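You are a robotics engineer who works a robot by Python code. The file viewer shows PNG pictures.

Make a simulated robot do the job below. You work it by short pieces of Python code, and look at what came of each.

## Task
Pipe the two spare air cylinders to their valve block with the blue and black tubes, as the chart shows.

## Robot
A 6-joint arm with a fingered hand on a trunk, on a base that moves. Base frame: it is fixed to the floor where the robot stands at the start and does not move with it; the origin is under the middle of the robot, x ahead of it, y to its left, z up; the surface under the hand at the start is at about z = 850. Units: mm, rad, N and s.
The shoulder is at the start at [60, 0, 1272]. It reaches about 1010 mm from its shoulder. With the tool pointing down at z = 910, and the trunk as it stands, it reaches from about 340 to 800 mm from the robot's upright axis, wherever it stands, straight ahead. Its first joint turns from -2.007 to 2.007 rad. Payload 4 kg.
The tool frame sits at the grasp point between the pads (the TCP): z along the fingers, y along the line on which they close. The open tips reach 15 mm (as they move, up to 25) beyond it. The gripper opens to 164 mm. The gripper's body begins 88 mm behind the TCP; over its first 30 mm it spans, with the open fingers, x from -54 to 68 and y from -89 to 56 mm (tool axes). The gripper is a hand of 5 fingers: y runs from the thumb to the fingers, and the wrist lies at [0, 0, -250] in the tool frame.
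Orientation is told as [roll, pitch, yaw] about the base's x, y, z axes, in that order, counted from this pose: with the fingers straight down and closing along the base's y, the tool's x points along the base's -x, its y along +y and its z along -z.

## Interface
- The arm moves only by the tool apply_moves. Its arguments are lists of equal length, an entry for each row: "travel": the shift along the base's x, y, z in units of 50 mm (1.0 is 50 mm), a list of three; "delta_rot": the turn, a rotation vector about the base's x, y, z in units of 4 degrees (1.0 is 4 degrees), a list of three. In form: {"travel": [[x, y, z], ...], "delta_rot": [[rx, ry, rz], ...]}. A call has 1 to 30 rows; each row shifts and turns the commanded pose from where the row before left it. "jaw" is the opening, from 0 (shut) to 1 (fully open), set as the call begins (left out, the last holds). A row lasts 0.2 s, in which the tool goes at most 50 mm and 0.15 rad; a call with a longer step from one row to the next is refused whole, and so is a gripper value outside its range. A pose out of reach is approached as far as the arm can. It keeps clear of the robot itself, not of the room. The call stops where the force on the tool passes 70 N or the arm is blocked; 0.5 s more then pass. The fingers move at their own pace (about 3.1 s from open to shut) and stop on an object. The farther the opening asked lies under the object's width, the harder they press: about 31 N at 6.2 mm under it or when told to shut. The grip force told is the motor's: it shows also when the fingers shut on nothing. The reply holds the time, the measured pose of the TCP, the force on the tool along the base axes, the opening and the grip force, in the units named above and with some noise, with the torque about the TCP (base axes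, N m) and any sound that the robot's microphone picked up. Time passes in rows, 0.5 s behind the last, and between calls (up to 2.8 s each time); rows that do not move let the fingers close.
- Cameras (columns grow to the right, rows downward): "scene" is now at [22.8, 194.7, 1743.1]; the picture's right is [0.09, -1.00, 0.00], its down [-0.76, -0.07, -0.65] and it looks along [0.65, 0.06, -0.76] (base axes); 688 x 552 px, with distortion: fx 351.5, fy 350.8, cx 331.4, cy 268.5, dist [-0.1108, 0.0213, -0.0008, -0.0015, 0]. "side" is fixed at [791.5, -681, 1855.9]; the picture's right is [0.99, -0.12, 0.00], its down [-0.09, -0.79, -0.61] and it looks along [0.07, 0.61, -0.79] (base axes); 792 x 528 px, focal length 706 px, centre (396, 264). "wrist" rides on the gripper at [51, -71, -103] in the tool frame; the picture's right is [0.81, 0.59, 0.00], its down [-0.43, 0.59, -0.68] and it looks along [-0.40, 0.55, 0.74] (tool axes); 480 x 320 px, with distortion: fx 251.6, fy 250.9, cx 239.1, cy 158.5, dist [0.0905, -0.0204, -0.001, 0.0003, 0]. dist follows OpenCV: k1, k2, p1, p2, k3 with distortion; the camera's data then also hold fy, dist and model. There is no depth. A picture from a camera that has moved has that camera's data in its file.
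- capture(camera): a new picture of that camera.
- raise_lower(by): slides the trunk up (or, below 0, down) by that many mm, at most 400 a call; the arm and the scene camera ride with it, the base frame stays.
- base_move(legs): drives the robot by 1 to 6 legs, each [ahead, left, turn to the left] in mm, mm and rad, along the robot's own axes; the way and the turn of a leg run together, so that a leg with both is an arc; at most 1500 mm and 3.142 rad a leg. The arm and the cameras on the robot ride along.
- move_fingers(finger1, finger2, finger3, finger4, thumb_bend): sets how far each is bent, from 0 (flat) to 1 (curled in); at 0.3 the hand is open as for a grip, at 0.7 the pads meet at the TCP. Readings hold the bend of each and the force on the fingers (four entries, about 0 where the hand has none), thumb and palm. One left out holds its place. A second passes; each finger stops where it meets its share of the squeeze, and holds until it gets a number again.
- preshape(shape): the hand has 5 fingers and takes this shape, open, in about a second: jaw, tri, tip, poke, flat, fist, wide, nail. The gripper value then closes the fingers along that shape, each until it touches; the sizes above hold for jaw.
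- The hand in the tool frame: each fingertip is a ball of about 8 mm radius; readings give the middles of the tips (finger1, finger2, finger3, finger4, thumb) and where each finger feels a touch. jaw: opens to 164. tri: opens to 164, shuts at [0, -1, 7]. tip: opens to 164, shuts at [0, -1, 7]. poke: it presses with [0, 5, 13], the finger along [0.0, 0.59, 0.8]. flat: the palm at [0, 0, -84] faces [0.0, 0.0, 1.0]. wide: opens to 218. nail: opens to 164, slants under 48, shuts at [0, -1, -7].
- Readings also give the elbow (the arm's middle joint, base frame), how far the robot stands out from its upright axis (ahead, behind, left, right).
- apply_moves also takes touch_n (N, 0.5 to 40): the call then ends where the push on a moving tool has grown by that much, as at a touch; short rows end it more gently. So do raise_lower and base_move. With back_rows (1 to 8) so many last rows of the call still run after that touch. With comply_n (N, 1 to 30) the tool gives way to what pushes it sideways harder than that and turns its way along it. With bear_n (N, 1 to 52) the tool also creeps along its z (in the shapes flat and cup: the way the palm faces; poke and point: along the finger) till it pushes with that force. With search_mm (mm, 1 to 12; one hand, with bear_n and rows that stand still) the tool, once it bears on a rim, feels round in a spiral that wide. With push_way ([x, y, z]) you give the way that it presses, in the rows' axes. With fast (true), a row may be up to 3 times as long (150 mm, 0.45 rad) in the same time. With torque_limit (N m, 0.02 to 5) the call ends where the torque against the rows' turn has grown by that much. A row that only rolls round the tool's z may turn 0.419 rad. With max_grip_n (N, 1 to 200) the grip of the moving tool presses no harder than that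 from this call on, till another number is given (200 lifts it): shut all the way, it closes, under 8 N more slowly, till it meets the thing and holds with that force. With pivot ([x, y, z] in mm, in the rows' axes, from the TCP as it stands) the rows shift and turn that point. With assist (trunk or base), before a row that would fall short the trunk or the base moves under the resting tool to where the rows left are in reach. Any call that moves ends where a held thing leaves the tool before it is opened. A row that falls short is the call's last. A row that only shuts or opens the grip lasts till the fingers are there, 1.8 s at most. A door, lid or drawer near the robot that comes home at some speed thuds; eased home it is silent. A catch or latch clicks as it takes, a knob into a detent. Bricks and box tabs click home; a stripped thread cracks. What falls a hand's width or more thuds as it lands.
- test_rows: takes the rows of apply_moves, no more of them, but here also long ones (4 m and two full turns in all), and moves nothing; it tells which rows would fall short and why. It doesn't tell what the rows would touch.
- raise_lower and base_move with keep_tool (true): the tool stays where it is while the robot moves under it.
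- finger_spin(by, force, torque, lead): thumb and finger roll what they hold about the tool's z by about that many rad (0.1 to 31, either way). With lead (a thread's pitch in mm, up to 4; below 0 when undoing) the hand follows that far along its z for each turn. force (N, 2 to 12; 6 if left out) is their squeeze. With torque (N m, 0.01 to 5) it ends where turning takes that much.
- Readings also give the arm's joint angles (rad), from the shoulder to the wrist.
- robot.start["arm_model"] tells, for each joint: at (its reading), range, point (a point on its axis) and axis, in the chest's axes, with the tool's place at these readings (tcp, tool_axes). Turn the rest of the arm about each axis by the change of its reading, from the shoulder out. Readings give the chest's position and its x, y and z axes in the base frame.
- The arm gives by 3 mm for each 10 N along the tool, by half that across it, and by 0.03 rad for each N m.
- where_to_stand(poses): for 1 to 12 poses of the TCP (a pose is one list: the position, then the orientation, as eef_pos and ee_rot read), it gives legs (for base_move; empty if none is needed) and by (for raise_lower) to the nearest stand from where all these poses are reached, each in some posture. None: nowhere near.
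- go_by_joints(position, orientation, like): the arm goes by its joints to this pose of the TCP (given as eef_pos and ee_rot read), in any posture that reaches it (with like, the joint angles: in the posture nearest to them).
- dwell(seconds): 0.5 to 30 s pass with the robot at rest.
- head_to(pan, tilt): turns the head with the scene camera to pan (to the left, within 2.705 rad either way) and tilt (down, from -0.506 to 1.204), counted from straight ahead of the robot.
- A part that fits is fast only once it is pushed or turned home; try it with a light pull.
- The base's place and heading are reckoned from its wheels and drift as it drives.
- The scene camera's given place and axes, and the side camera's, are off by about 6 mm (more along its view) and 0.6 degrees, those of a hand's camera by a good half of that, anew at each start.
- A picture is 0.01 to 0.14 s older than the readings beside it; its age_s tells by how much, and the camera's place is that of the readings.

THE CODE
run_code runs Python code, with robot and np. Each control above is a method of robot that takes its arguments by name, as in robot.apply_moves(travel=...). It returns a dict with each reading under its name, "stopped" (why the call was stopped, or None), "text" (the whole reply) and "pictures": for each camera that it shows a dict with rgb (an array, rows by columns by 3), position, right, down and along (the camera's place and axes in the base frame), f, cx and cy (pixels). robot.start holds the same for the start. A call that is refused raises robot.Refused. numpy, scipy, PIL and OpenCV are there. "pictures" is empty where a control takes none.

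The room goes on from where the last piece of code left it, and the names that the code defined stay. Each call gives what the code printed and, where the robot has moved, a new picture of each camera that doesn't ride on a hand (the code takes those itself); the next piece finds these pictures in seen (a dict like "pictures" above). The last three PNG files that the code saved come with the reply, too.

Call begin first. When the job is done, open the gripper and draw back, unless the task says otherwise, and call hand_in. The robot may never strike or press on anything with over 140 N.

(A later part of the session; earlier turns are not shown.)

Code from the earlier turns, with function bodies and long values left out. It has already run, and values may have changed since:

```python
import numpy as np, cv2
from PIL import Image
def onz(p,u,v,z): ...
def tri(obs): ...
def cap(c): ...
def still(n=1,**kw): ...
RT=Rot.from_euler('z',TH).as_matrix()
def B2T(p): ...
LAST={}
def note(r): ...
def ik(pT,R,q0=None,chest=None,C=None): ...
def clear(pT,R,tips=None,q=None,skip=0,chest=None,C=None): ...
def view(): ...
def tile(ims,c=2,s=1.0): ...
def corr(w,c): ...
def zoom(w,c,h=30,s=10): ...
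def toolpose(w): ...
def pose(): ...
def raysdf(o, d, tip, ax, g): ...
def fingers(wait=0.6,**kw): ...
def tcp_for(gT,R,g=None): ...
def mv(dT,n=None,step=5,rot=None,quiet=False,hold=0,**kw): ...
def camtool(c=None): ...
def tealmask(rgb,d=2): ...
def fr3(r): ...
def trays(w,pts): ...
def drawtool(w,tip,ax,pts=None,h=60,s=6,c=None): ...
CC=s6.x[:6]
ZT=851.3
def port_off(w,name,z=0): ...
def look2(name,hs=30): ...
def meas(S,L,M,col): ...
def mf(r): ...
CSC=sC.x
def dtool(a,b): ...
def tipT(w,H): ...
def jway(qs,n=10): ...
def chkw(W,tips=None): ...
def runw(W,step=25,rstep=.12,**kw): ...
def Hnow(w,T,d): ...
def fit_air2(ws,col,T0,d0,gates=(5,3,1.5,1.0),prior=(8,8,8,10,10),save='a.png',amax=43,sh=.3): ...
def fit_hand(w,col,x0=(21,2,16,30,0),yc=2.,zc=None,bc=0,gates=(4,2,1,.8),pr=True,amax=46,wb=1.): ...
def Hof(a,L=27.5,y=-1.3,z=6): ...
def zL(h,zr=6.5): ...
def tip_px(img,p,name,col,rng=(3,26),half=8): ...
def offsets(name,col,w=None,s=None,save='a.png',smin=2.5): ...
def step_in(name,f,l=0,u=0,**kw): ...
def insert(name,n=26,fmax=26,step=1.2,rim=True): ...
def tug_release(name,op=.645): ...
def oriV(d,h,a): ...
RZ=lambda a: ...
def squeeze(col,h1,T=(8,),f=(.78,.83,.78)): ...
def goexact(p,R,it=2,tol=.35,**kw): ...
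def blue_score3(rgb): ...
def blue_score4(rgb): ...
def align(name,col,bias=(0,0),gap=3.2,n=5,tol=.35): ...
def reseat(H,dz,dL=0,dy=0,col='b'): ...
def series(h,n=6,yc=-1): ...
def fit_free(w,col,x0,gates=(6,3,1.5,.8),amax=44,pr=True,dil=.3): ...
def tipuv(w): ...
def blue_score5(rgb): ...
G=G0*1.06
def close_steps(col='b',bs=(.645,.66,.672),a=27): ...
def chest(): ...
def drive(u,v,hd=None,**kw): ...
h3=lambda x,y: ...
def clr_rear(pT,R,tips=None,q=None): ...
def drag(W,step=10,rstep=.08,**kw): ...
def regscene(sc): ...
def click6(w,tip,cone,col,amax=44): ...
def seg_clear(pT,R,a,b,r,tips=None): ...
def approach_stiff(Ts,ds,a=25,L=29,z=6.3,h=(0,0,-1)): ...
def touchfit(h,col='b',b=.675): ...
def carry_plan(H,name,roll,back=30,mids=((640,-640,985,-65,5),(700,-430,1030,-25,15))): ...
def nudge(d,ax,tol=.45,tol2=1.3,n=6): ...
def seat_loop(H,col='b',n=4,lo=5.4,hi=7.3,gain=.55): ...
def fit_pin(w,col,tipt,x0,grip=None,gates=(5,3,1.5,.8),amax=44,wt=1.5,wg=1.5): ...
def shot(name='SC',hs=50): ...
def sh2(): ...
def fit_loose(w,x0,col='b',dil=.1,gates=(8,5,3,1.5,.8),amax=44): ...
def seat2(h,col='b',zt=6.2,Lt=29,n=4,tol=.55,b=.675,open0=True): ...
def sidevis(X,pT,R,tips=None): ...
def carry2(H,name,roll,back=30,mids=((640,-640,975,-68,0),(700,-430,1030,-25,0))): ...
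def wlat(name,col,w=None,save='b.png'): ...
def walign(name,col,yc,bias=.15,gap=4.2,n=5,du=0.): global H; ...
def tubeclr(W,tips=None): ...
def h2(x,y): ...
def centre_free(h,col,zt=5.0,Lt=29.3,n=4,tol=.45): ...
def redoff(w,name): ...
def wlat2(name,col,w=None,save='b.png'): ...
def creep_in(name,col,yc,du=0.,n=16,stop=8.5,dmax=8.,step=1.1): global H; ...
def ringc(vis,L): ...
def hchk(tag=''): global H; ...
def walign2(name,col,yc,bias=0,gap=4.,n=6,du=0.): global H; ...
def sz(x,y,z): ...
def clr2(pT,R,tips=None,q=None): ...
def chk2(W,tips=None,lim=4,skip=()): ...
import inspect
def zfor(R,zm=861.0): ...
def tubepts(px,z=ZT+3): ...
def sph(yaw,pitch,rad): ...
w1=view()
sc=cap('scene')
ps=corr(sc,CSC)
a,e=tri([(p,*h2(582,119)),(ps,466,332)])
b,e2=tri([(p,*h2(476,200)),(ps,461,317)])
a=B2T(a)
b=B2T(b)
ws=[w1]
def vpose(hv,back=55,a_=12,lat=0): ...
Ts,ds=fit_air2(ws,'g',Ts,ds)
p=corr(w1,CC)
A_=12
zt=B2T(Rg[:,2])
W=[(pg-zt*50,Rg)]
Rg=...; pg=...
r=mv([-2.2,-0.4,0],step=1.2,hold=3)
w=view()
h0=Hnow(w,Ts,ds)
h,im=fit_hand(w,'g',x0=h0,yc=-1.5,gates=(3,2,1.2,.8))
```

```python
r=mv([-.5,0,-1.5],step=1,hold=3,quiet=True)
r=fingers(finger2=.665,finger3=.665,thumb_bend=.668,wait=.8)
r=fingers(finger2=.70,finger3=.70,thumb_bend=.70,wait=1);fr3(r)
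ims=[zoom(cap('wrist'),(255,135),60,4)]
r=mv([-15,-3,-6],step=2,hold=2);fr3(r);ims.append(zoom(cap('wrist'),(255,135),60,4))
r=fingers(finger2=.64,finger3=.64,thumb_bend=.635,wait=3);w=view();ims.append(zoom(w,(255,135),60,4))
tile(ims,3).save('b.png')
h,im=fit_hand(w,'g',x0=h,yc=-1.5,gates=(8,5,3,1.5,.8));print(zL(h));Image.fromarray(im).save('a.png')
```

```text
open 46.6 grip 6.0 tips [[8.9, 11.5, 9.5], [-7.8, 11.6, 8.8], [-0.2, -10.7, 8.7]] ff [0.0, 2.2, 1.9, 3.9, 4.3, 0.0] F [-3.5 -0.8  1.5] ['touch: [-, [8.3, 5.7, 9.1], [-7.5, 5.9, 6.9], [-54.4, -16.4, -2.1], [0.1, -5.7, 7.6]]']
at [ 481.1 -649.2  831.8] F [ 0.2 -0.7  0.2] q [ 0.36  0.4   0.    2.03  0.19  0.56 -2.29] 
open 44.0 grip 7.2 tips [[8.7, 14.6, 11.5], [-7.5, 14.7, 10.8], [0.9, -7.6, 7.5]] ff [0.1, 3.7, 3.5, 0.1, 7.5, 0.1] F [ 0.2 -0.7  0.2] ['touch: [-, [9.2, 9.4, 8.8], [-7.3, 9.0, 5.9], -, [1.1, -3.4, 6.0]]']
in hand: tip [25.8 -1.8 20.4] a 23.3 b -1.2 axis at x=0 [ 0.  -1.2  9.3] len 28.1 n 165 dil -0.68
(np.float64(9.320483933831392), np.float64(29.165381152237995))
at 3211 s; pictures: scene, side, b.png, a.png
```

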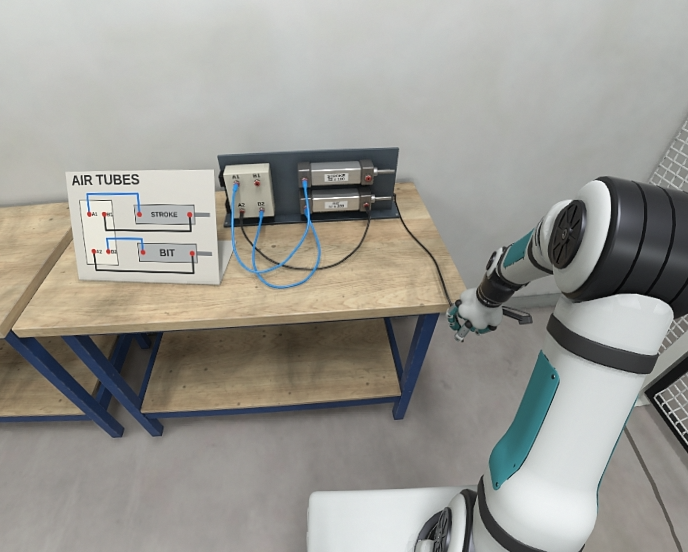

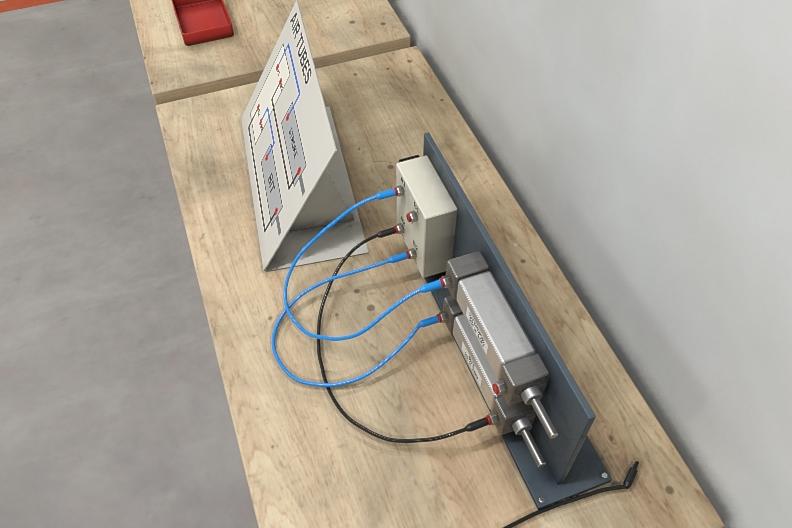

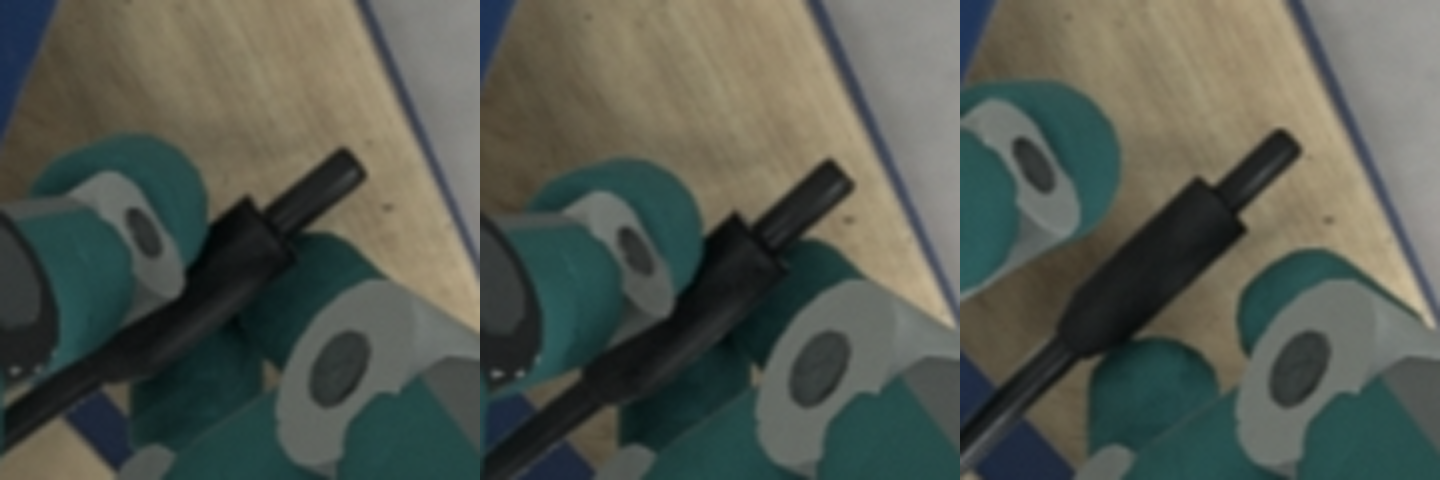

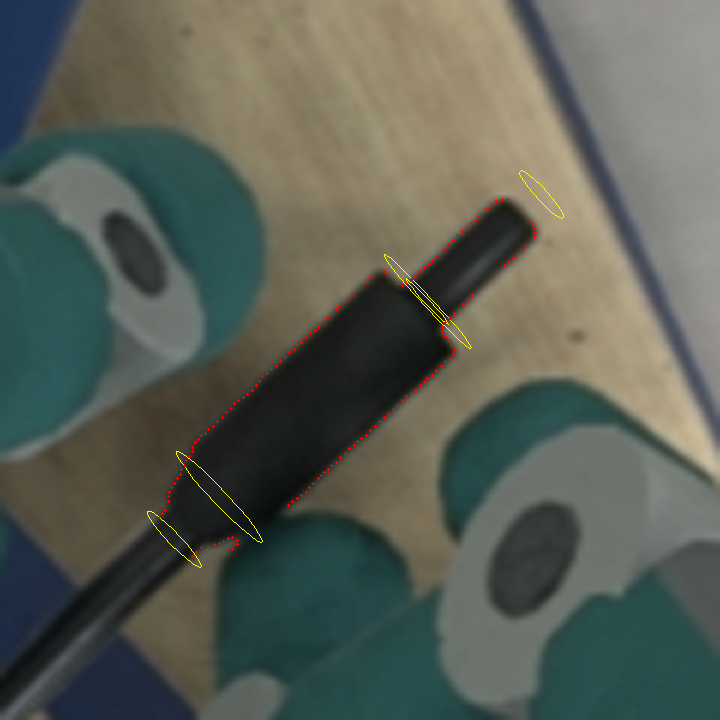

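```python
hf,im=fit_free(w,'g',h,dil=0.0,gates=(6,3,1.5,.8));hf,im=fit_free(w,'g',hf,dil=0.0,gates=(3,1.5,.8))
pB,Rw=toolpose(w);Ts=B2T(pB+Rw@hf[:3]);ds=B2T(Rw@dtool(*hf[3:]));print(Ts,ds)
zt=B2T(Rw[:,2]);r=mv(-zt*40,step=5,touch_n=4)
r=fingers(finger2=.65,finger3=.65,thumb_bend=.64,wait=1.5)
ws=[view()]
for hv in [(0,-.55,-1),(0,.35,-1)]:
    x=vpose(hv,back=50)
    if chkw([x]):
        r=runw([x],step=15,rstep=.1);r=note(robot.dwell(seconds=.8));ws.append(view())
Ts,ds=fit_air2(ws,'g',Ts,ds,gates=(8,5,3,1.5,1));Ts,ds=fit_air2(ws,'g',Ts,ds)
print('yaw %.1f pitch %.1f'%(np.degrees(np.arctan2(ds[1],ds[0])),np.degrees(np.arcsin(ds[2]))))
```

```text
free: tip [20.1  7.3 34.2] a 24.4 b -0.3 axis at x=0 [-0.   7.5 25.1] len 22.0 n 153 dil -0.09
free: tip [20.1  7.4 34.2] a 24.4 b -0.3 axis at x=0 [ 0.   7.5 25.1] len 22.0 n 153 dil -0.09
[ 466.57 -644.42  794.37] [-0.8  -0.16 -0.58]
at [ 472.9 -649.5  871.1] F [ 0.5 -0.8 -0.4] q [ 0.37  0.31  0.    2.04  0.18  0.64 -2.28] 
way {'table': 40, 'panel': 387, 'fit': 388, 'chart': 501, 'wall': 657} ikerr 0.0 margin 0.27 min|q5| 0.36 qend [-0.05  0.29  0.    2.3  -1.41  0.55 -0.22]
at [ 481.1 -601.9  859.4] F [ 0.7  0.8 -0.1] err [-0.7  0.3 -0.4] rot 0.33deg q [-0.04  0.29  0.    2.3  -1.41  0.54 -0.22] 
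way {'table': 35, 'panel': 385, 'fit': 392, 'chart': 562, 'wall': 647} ikerr 0.0 margin 0.02 min|q5| 0.25 qend [ 0.56  0.45  0.    1.93  0.7   0.9  -2.98]
air: tip [ 465.  -646.2  797.9] dir [-0.81 -0.17 -0.56] n [53, 100] shift [ 0.1  0.   0.  -0.1  0.  -0.  -0.3]
air: tip [ 465.  -646.2  798. ] dir [-0.81 -0.17 -0.56] n [53, 100] shift [ 0.1  0.   0.  -0.1 -0.  -0.  -0.3]
yaw -168.3 pitch -33.7
at 3220 s; pictures: scene, side, a.png
```

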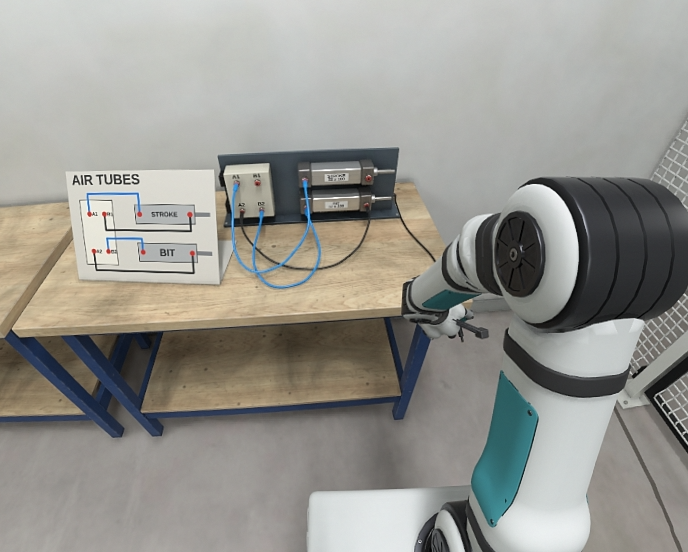

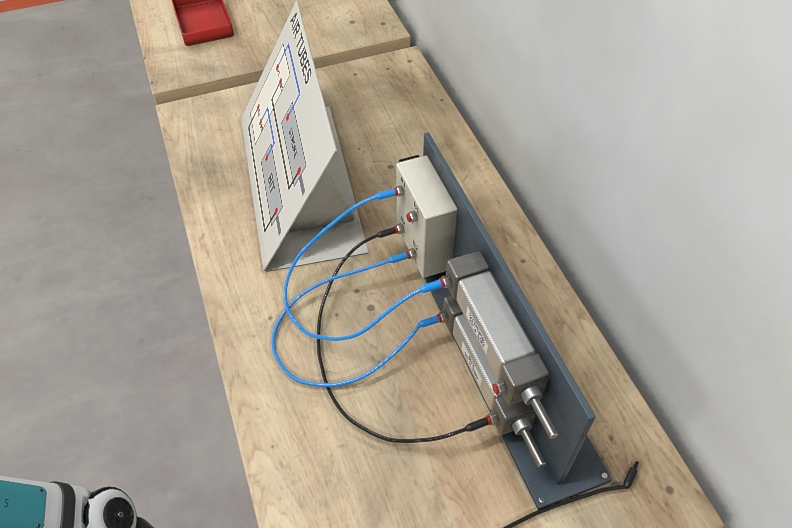

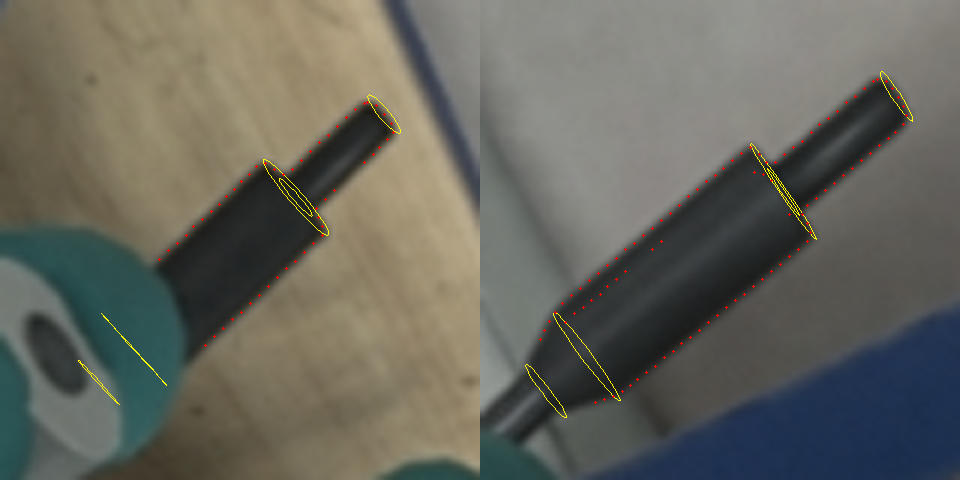

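```python
A_=11
Rg=oriV(ds,(0,0,-1),A_)@RZ(1.);pg=tcp_for(Ts-ds*29,Rg,np.array([0,-1.5,6.0]));zt=B2T(Rg[:,2])
print(pg,clear(pg,Rg),(pg+RT.T@Rg@np.array([-54.4,-16.4,-2.1])).round(1))
q1,e=ik(pg-zt*50,Rg,[.35,.3,0,2,.2,.6,-2.3]);print(q1)
W=jway([LAST['joint angles'],q1])
if chkw(W):
    r=runw(W,step=12,rstep=.08)
    Rg,pg,wx=approach_stiff(Ts,ds,a=A_,z=6.0)
    w=view();h0=Hnow(w,Ts,ds);print('pred',h0.round(1),zL(h0))
    h,im=fit_hand(w,'g',x0=h0,yc=-1.5,gates=(3,2,1.2,.8));print(zL(h));Image.fromarray(im).save('a.png');fr3(LAST)
```

```text
[ 486.05 -640.34  819.6 ] {'table': 19, 'panel': 382, 'fit': 402, 'chart': 596, 'wall': 648} [ 537.6 -647.4  842.4]
[ 0.42  0.25  0.    2.2   0.58  0.43 -2.69]
way {'table': 43, 'panel': 392, 'fit': 393, 'chart': 506, 'wall': 663} ikerr 0.0 margin 0.27 min|q5| 0.43 qend [ 0.42  0.25  0.    2.2   0.58  0.43 -2.69]
at [ 466.6 -645.5  867.7] F [-0.2  0.2  0.4] err [-0.6 -1.2  2. ] rot 0.31deg q [ 0.43  0.24  0.    2.21  0.59  0.44 -2.7 ] 
way {'table': 19, 'panel': 382, 'fit': 402, 'chart': 596, 'wall': 648} ikerr 0.0 margin 0.19 min|q5| 0.35 qend [ 0.4   0.38  0.    2.16  0.71  0.35 -2.81]
at [ 472.8 -643.6  852.1] F [-0.9 -0.  -0.1] err [ 0.   1.1 -0.7] rot 0.25deg q [ 0.42  0.28  0.    2.19  0.61  0.41 -2.64] 
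at [ 485.1 -641.5  821.2] F [-1.1 -0.2  1. ] err [-0.1  0.5 -1.1] rot 0.31deg q [ 0.4   0.37  0.    2.16  0.7   0.36 -2.71] 
at [ 486.3 -641.2  821.4] F [-0.  -0.5 -0.3] err [ 0.3 -0.9  1.8] rot 0.85deg q [ 0.4   0.38  0.    2.16  0.73  0.36 -2.82] 
pred [29.7 -1.6 12.9 10.6 -1.7] (np.float64(7.307280567906956), np.float64(30.361962341685036))
in hand: tip [30.1 -1.4 13.4] a 13.7 b 0.1 axis at x=0 [ 0.  -1.5  6.1] len 31.0 n 170 dil -0.15
(np.float64(6.070636274247706), np.float64(30.87684371082722))
open 47.8 grip 0.1 tips [[11.8, 15.0, 6.9], [-11.1, 14.7, 6.6], [-0.4, -19.4, 6.3]] ff [0.1, 0.0, 0.1, 0.0, 0.1, 0.0] F [ 0.3 -0.2  0. ] []
at 3231 s; pictures: scene, side, a.png
```

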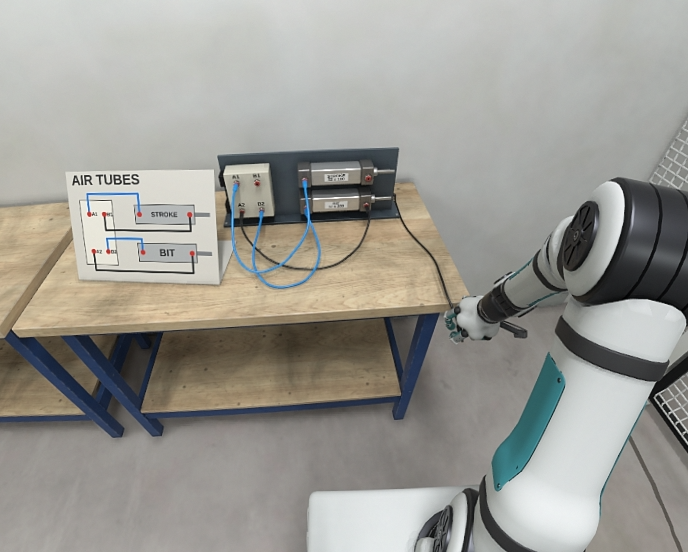

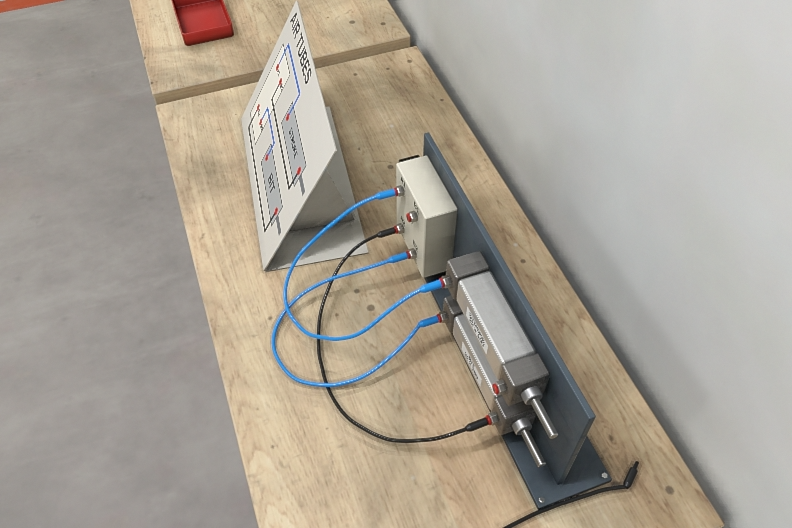

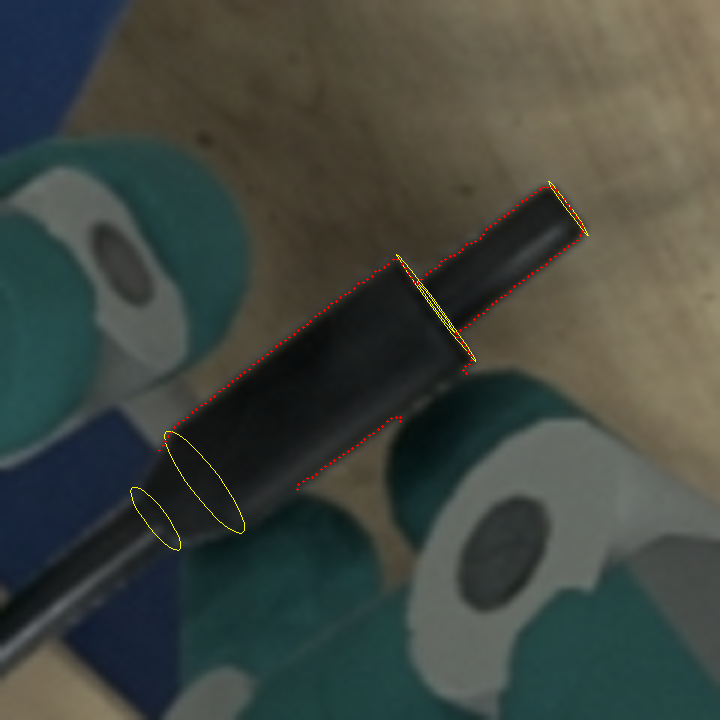

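```python
r=note(still(1,max_grip_n=23))
h=centre_free(h,'g',zt=5.2,Lt=29.0)
r=fingers(finger2=.664,finger3=.664,thumb_bend=.666,wait=1);fr3(r)
h=touchfit(h,'g',b=.675);print(zL(h))
```

```text
in hand: tip [30.1 -1.4 13.3] a 13.3 b 0.1 axis at x=0 [ 0.  -1.5  6.2] len 31.0 n 178 dil -0.21
in hand: tip [29.9 -1.5 12.1] a 13.1 b 0.0 axis at x=0 [ 0.  -1.5  5.1] len 30.7 n 177 dil -0.21
open 46.4 grip 0.1 tips [[10.7, 13.0, 7.1], [-10.3, 13.0, 6.5], [0.1, -16.5, 6.9]] ff [0.0, 0.0, 0.0, 0.0, 0.2, 0.0] F [-0.3  0.6 -0.1] []
[[9.4, 11.0, 7.0], [-8.5, 11.9, 7.1], [0.4, -13.6, 6.9]] [0.6, 0.2, 0.9] yc -1.1 [None, [8.8, 3.6, 5.8], None, None, [0.7, -7.4, 4.7]]
in hand: tip [29.6 -1.  14.9] a 16.6 b 0.2 axis at x=0 [ 0.  -1.1  6.1] len 30.9 n 134 dil -0.21
(np.float64(6.100449280369794), np.float64(30.80717787913046))
at 3238 s; pictures: scene, side, b.png, a.png
```

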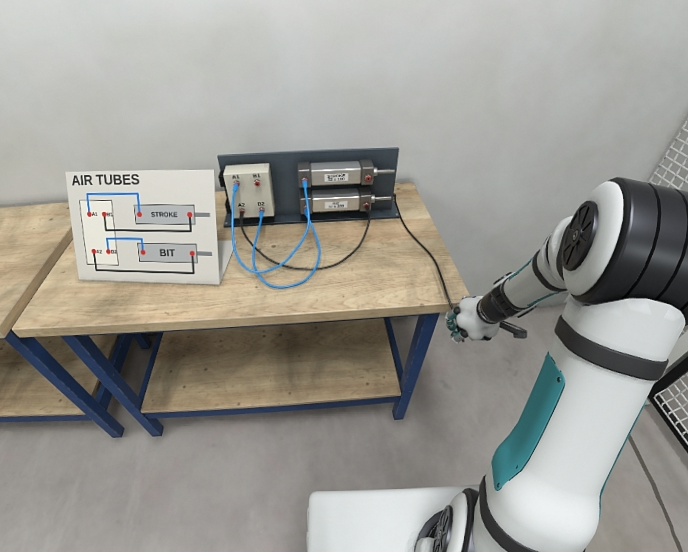

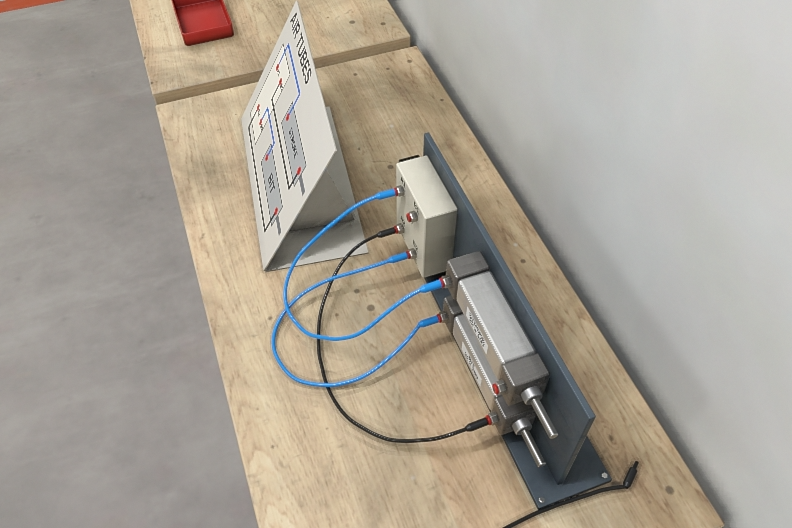

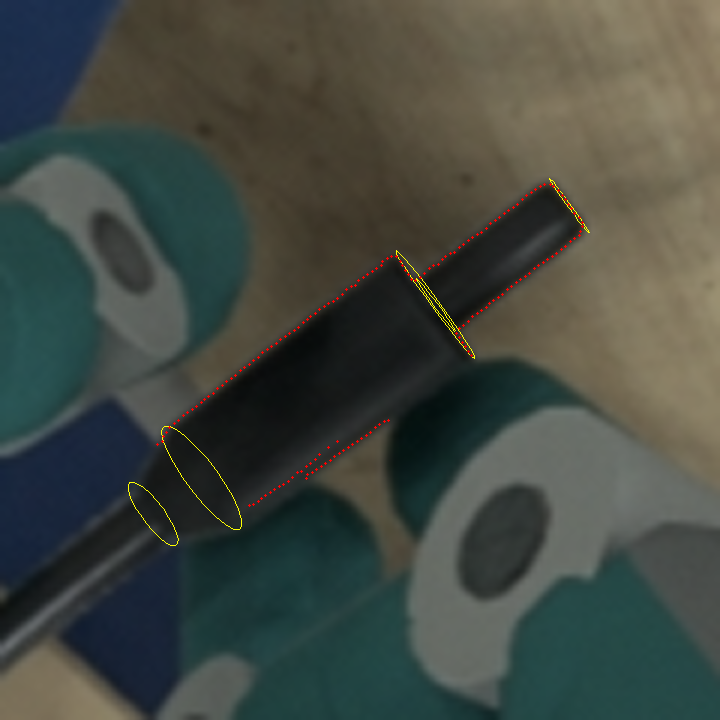

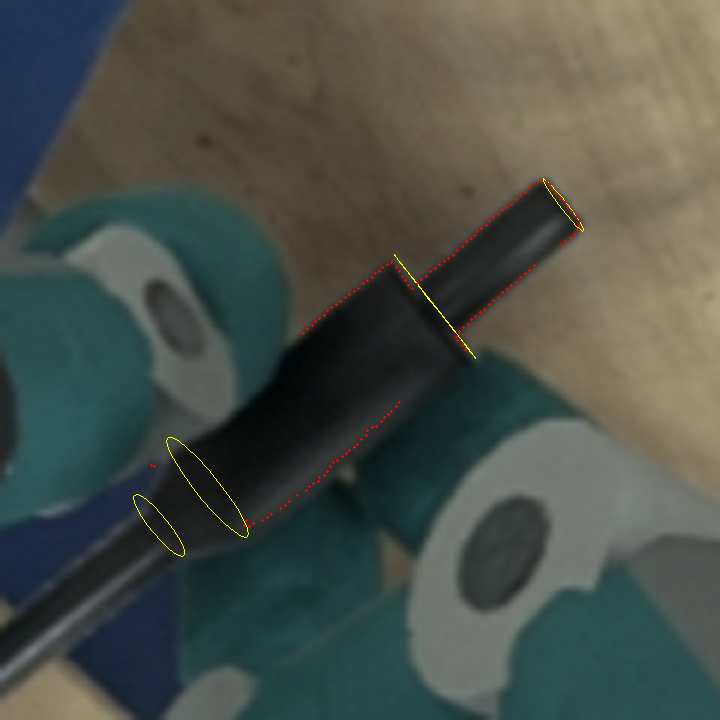

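```python
print(G)
r=fingers(finger2=.655,finger3=.655,thumb_bend=.655,wait=1)
R=pose()[1];axT=B2T(R@dtool(13,0))
nudge(axT*2.3,axT,tol=.5,tol2=1.0)
w=view();h,im=fit_hand(w,'g',x0=Hof(13,28.5,-1.5,5.5),yc=-1.5,gates=(3,2,1.2,.8));print(zL(h))
h=centre_free(h,'g',zt=5.2,Lt=28.5)
r=fingers(finger2=.664,finger3=.664,thumb_bend=.666,wait=1)
h=touchfit(h,'g',b=.675);print(zL(h))
```

```text
[ 2.86 13.89  5.83 26.18  5.83  3.6   2.76]
nudge 3 left [-0.4 -0.3  0.6]
in hand: tip [29.  -1.5 11.4] a 12.6 b -0.2 axis at x=0 [ 0.  -1.5  4.9] len 29.7 n 185 dil -0.27
(np.float64(4.9394820956750864), np.float64(29.34180449667822))
in hand: tip [29.  -1.6 11.5] a 12.5 b -0.2 axis at x=0 [ 0.  -1.4  5. ] len 29.7 n 188 dil -0.30
[[8.8, 13.6, 6.7], [-9.7, 13.0, 6.8], [0.5, -11.2, 6.1]] [0.3, 0.6, 1.1] yc 1.1 [None, [8.4, 6.6, 4.7], [-7.9, 5.6, 3.4], None, [0.2, -4.7, 4.0]]
in hand: tip [29.5  0.9  9. ] a 8.7 b -0.4 axis at x=0 [0.  1.1 4.5] len 29.8 n 136 dil -0.33
(np.float64(4.536806250814195), np.float64(29.536698077131373))
at 3249 s; pictures: scene, side, b.png, a.png
```

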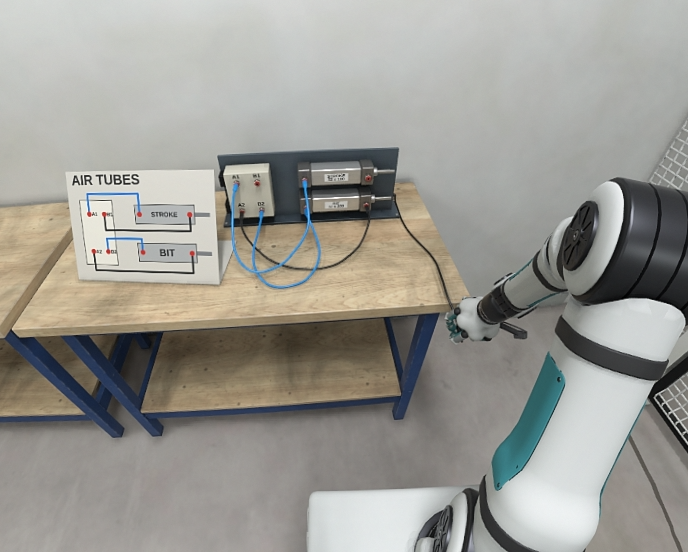

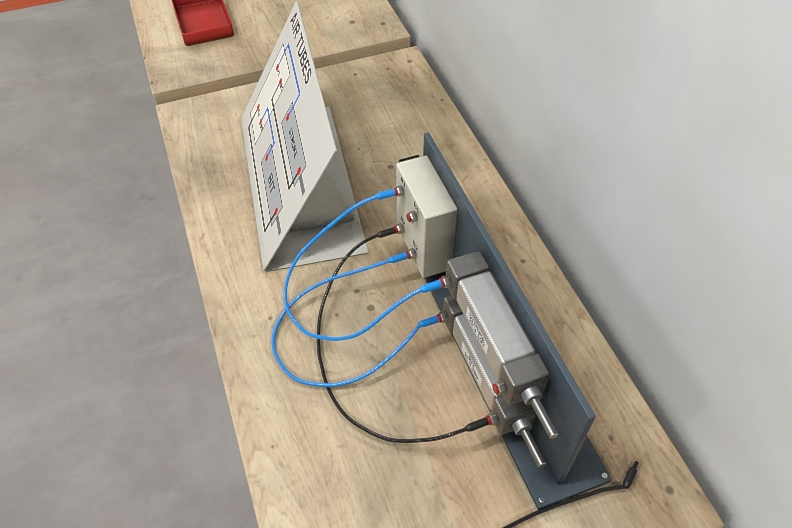

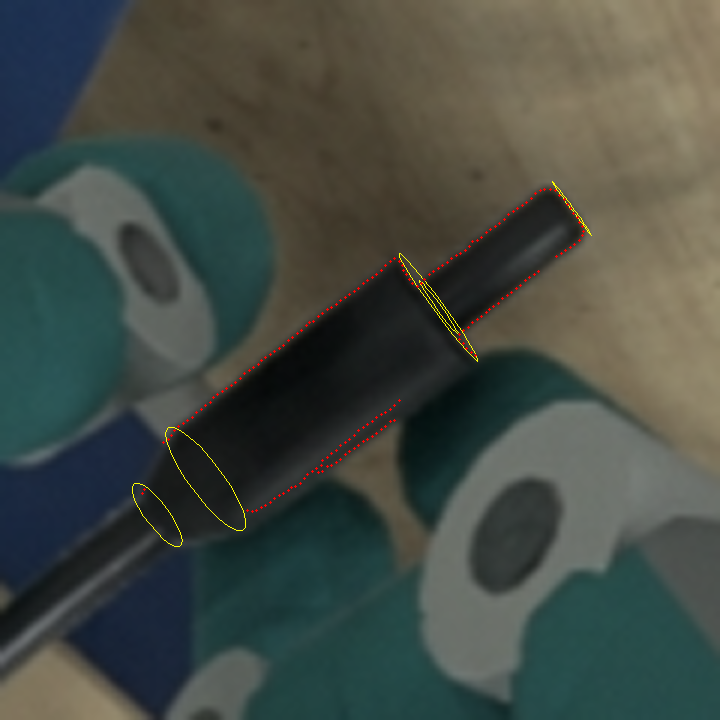

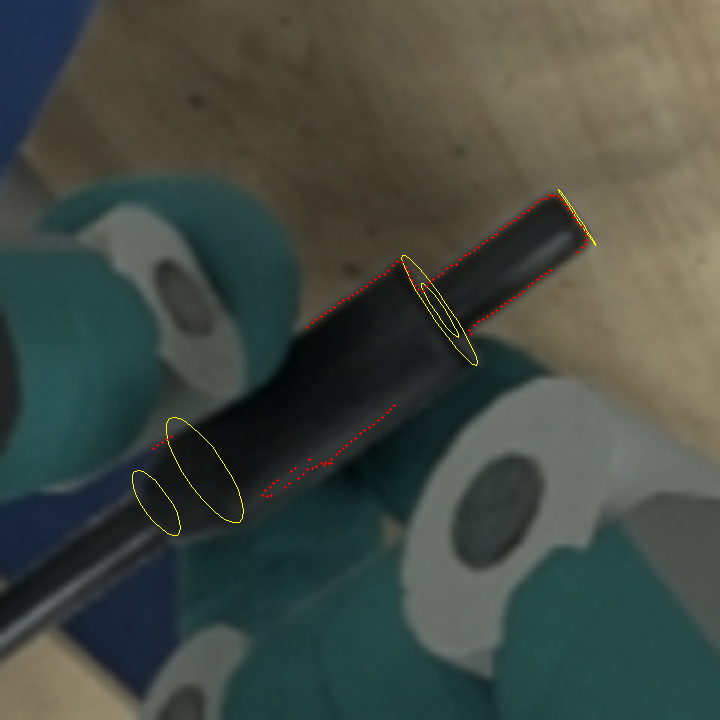

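```python
H,yc=squeeze('g',h,T=(4,));print(zL(H),yc)
```

```text
open 43.8 grip 12.5 tips [[8.2, 11.7, 6.2], [-6.7, 11.8, 5.6], [-0.2, -8.0, 6.2]] ff [0.0, 7.2, 6.0, 0.1, 11.5, 0.0] F [ 0.3  0.  -0.2] ['touch: [-, [7.7, 7.4, 5.6], [-6.5, 7.4, 4.1], -, [0.8, -3.4, 3.9]]']
in hand: tip [28.8  1.6 12.5] a 17.3 b 0.3 axis at x=0 [0.  1.4 3.5] len 30.2 n 101 dil -0.07
touch axis [[7.7, 1.8, 6.3], [-5.2, 1.8, 2.4], [2.8, 0.3, 1.5]] z at x=0 [3.9 4.  0.6]
in hand: tip [28.8  1.9 12.8] a 16.4 b 1.1 axis at x=0 [0.  1.4 4.3] len 30.1 n 134 dil -0.27
open 43.8 grip 11.9 tips [[8.2, 11.7, 6.2], [-6.7, 11.8, 5.6], [-0.2, -8.0, 6.2]] ff [0.0, 7.2, 6.1, 0.0, 11.5, 0.0] F [ 0.2 -0.2  0.4] ['touch: [-, [8.1, 6.5, 5.9], [-5.6, 7.0, 3.7], -, [1.3, -4.2, 3.9]]']
(np.float64(4.316235299845628), np.float64(29.45334657538166)) 1.4166666666666665
at 3260 s; pictures: scene, side, a.png
```

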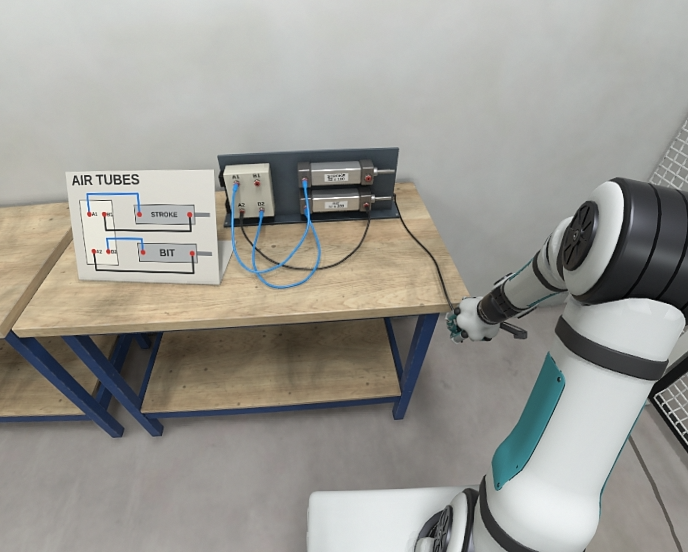

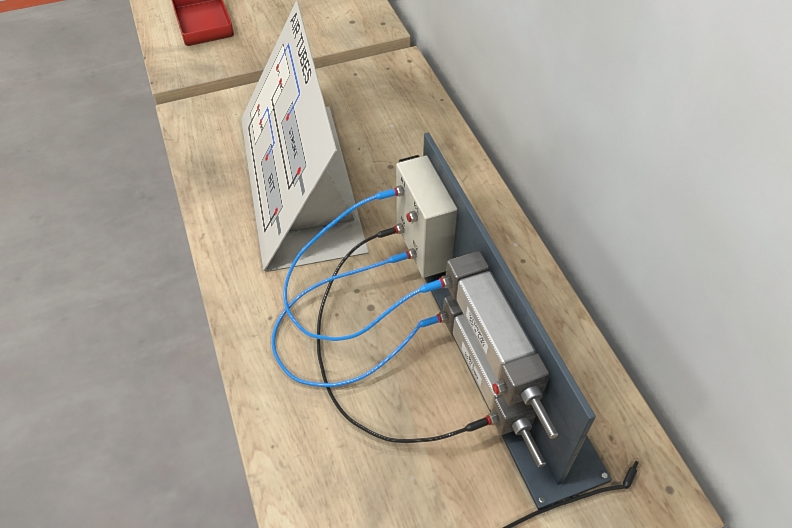

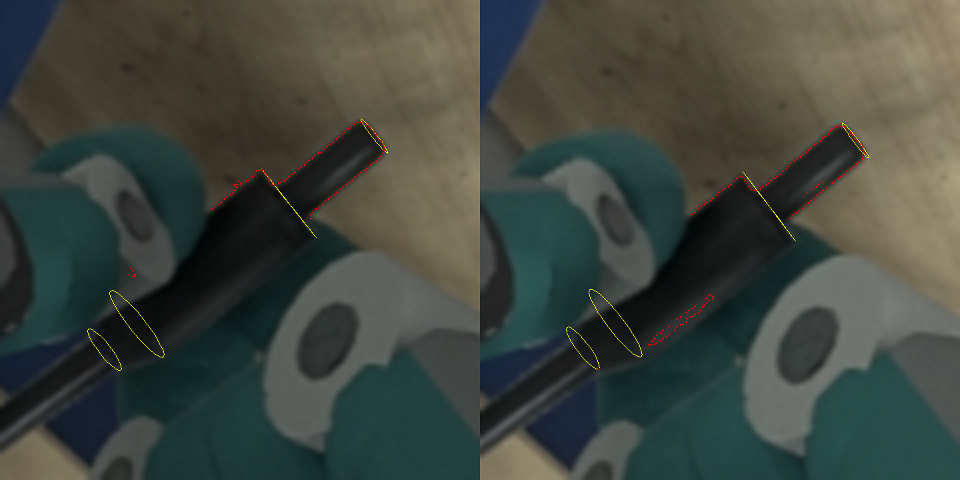

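```python
def avgw(n=4):
    ws_=[cap('wrist') for i in range(n)];w_=dict(ws_[-1]);w_['rgbf']=np.mean([x['rgb'].astype(float) for x in ws_],0);w_['rgb']=w_['rgbf'].round().astype(np.uint8);return w_
w=avgw(4);a=w['rgbf'][95:185,195:305]
g1=np.clip((a/255)**.55*330,0,255).astype(np.uint8)
t=(a[...,1]-a[...,0])/(a.mean(2)+8)
g2=np.clip(t*400+100,0,255).astype(np.uint8)
Image.fromarray(np.hstack([cv2.resize(g1,None,fx=7,fy=7,interpolation=cv2.INTER_CUBIC),cv2.resize(np.dstack([g2]*3),None,fx=7,fy=7,interpolation=cv2.INTER_CUBIC)])).save('a.png')
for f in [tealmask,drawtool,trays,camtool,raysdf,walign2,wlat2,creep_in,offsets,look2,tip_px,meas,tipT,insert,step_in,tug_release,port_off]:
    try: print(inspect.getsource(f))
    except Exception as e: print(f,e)
```

```text
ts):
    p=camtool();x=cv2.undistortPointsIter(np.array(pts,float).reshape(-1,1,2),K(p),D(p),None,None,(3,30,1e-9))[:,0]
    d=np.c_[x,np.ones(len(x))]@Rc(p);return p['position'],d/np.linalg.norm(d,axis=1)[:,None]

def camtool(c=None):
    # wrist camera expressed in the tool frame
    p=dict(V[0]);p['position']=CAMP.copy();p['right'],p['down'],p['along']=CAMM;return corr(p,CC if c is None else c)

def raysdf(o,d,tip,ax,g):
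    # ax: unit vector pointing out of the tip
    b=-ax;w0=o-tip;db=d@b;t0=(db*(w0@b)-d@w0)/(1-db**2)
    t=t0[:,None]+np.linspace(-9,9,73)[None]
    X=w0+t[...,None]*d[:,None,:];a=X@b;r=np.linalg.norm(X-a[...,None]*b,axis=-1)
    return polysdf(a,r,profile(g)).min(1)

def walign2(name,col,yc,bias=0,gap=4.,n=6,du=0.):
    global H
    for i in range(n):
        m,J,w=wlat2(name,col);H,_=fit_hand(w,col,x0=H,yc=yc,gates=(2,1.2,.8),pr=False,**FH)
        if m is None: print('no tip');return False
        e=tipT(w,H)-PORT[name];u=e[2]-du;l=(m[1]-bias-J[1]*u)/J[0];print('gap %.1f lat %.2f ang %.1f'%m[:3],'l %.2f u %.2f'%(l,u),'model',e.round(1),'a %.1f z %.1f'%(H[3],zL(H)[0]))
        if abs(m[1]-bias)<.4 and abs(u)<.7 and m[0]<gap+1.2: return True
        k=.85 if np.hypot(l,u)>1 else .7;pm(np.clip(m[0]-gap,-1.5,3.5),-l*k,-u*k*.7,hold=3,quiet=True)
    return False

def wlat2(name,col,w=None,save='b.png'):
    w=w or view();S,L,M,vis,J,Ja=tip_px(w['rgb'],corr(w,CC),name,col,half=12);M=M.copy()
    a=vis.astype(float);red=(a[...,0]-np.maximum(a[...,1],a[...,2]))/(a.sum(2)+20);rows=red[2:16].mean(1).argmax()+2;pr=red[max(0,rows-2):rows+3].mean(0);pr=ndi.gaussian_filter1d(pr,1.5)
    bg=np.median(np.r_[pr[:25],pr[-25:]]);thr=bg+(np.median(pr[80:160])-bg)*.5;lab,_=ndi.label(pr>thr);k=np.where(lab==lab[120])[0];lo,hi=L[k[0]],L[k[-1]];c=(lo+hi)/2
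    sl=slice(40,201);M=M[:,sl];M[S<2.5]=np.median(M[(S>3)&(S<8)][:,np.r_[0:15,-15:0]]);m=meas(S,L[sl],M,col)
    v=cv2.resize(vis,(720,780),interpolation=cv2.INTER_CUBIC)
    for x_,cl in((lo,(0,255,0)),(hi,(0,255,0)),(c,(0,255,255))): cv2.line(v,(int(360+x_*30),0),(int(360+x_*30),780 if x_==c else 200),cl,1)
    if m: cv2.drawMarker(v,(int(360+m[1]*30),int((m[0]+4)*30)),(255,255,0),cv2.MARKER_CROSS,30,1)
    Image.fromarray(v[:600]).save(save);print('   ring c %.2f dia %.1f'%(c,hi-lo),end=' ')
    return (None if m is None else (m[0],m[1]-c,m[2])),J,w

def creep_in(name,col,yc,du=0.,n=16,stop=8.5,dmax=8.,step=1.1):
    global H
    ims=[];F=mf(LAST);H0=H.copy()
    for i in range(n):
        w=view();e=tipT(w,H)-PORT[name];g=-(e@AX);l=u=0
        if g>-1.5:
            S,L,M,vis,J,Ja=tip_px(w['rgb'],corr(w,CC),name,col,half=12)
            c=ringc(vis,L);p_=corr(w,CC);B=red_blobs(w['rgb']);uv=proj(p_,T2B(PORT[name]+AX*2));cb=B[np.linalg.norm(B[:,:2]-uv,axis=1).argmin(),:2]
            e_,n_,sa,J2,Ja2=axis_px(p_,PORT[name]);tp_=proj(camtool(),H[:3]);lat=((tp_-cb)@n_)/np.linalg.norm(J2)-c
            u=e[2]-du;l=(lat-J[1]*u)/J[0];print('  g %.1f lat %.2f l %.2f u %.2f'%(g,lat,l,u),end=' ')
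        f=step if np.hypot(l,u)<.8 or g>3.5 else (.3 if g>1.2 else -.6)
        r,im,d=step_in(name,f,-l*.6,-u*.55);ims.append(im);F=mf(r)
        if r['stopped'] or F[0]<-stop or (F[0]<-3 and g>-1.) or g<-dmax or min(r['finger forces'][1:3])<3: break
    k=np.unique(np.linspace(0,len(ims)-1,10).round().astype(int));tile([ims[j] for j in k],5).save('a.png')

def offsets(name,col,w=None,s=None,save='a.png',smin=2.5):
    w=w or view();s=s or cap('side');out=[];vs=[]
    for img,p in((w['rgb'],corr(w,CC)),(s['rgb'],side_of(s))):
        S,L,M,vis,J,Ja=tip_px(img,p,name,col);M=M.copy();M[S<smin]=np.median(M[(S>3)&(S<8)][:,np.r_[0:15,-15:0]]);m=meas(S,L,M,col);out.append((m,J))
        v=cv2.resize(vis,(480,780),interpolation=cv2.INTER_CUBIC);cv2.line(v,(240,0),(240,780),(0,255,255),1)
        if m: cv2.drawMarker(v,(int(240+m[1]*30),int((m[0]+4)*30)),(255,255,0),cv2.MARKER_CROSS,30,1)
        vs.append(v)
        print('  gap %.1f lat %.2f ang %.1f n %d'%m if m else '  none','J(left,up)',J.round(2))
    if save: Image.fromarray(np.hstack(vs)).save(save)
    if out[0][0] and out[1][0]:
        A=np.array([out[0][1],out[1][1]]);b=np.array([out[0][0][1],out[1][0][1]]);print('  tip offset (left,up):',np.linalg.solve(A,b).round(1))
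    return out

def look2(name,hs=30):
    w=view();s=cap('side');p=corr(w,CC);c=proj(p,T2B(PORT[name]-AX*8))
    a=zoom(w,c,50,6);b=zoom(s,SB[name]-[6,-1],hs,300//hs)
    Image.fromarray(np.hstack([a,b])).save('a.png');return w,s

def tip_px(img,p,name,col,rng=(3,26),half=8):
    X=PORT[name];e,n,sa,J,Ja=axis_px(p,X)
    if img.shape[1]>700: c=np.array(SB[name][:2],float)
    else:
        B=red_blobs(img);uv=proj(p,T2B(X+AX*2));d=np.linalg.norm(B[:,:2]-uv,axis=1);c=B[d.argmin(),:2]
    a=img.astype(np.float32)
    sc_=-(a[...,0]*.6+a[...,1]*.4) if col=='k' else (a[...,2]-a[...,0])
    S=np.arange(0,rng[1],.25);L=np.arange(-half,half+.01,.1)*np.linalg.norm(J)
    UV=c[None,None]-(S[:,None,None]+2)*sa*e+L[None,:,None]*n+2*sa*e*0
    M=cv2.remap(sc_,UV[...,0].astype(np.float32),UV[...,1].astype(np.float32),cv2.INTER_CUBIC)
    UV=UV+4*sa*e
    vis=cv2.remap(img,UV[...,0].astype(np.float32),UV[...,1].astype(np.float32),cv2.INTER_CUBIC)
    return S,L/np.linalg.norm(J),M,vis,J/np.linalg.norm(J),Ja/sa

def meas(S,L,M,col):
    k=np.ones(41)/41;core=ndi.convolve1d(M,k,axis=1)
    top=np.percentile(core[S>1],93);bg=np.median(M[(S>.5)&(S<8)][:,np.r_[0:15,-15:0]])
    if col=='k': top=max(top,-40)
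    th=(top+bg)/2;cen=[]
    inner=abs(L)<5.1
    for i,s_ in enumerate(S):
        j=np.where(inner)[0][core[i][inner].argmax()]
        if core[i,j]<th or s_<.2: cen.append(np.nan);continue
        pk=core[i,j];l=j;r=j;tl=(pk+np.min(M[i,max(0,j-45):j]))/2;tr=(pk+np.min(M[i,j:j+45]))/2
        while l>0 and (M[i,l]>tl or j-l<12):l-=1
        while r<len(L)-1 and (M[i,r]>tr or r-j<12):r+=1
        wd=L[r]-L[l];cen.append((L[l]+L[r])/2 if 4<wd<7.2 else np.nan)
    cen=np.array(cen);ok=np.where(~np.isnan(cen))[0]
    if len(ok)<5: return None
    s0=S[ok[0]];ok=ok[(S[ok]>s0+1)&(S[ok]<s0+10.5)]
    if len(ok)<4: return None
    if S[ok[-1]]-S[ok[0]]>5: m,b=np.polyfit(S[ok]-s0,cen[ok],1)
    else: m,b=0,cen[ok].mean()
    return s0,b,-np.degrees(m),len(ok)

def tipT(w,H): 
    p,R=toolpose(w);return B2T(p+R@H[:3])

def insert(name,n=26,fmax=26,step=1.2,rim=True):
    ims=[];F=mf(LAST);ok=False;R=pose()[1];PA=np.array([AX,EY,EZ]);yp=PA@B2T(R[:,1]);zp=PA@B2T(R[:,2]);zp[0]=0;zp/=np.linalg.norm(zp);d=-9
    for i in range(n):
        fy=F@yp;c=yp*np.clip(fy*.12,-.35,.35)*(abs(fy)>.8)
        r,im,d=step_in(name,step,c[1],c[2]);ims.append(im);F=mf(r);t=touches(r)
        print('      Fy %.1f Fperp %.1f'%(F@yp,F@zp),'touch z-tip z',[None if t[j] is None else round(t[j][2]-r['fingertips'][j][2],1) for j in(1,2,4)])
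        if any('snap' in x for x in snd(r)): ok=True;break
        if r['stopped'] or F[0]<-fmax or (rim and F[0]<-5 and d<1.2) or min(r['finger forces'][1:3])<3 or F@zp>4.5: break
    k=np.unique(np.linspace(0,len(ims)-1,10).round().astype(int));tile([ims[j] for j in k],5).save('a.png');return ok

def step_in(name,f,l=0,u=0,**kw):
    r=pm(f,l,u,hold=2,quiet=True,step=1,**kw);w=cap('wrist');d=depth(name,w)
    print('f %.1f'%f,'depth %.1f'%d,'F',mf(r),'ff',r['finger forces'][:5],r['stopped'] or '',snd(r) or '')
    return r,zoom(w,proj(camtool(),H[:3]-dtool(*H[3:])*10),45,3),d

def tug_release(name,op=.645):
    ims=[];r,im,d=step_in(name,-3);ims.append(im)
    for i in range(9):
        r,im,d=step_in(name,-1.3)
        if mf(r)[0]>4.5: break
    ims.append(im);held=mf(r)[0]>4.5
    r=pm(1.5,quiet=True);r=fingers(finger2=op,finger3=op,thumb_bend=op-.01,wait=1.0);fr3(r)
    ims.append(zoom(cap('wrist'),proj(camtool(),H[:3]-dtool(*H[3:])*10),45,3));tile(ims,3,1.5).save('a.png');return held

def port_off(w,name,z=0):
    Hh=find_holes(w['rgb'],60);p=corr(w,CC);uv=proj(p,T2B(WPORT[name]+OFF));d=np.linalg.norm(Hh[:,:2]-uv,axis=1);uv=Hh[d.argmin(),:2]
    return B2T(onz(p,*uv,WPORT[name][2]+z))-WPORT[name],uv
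at 3260 s; pictures: a.png
```

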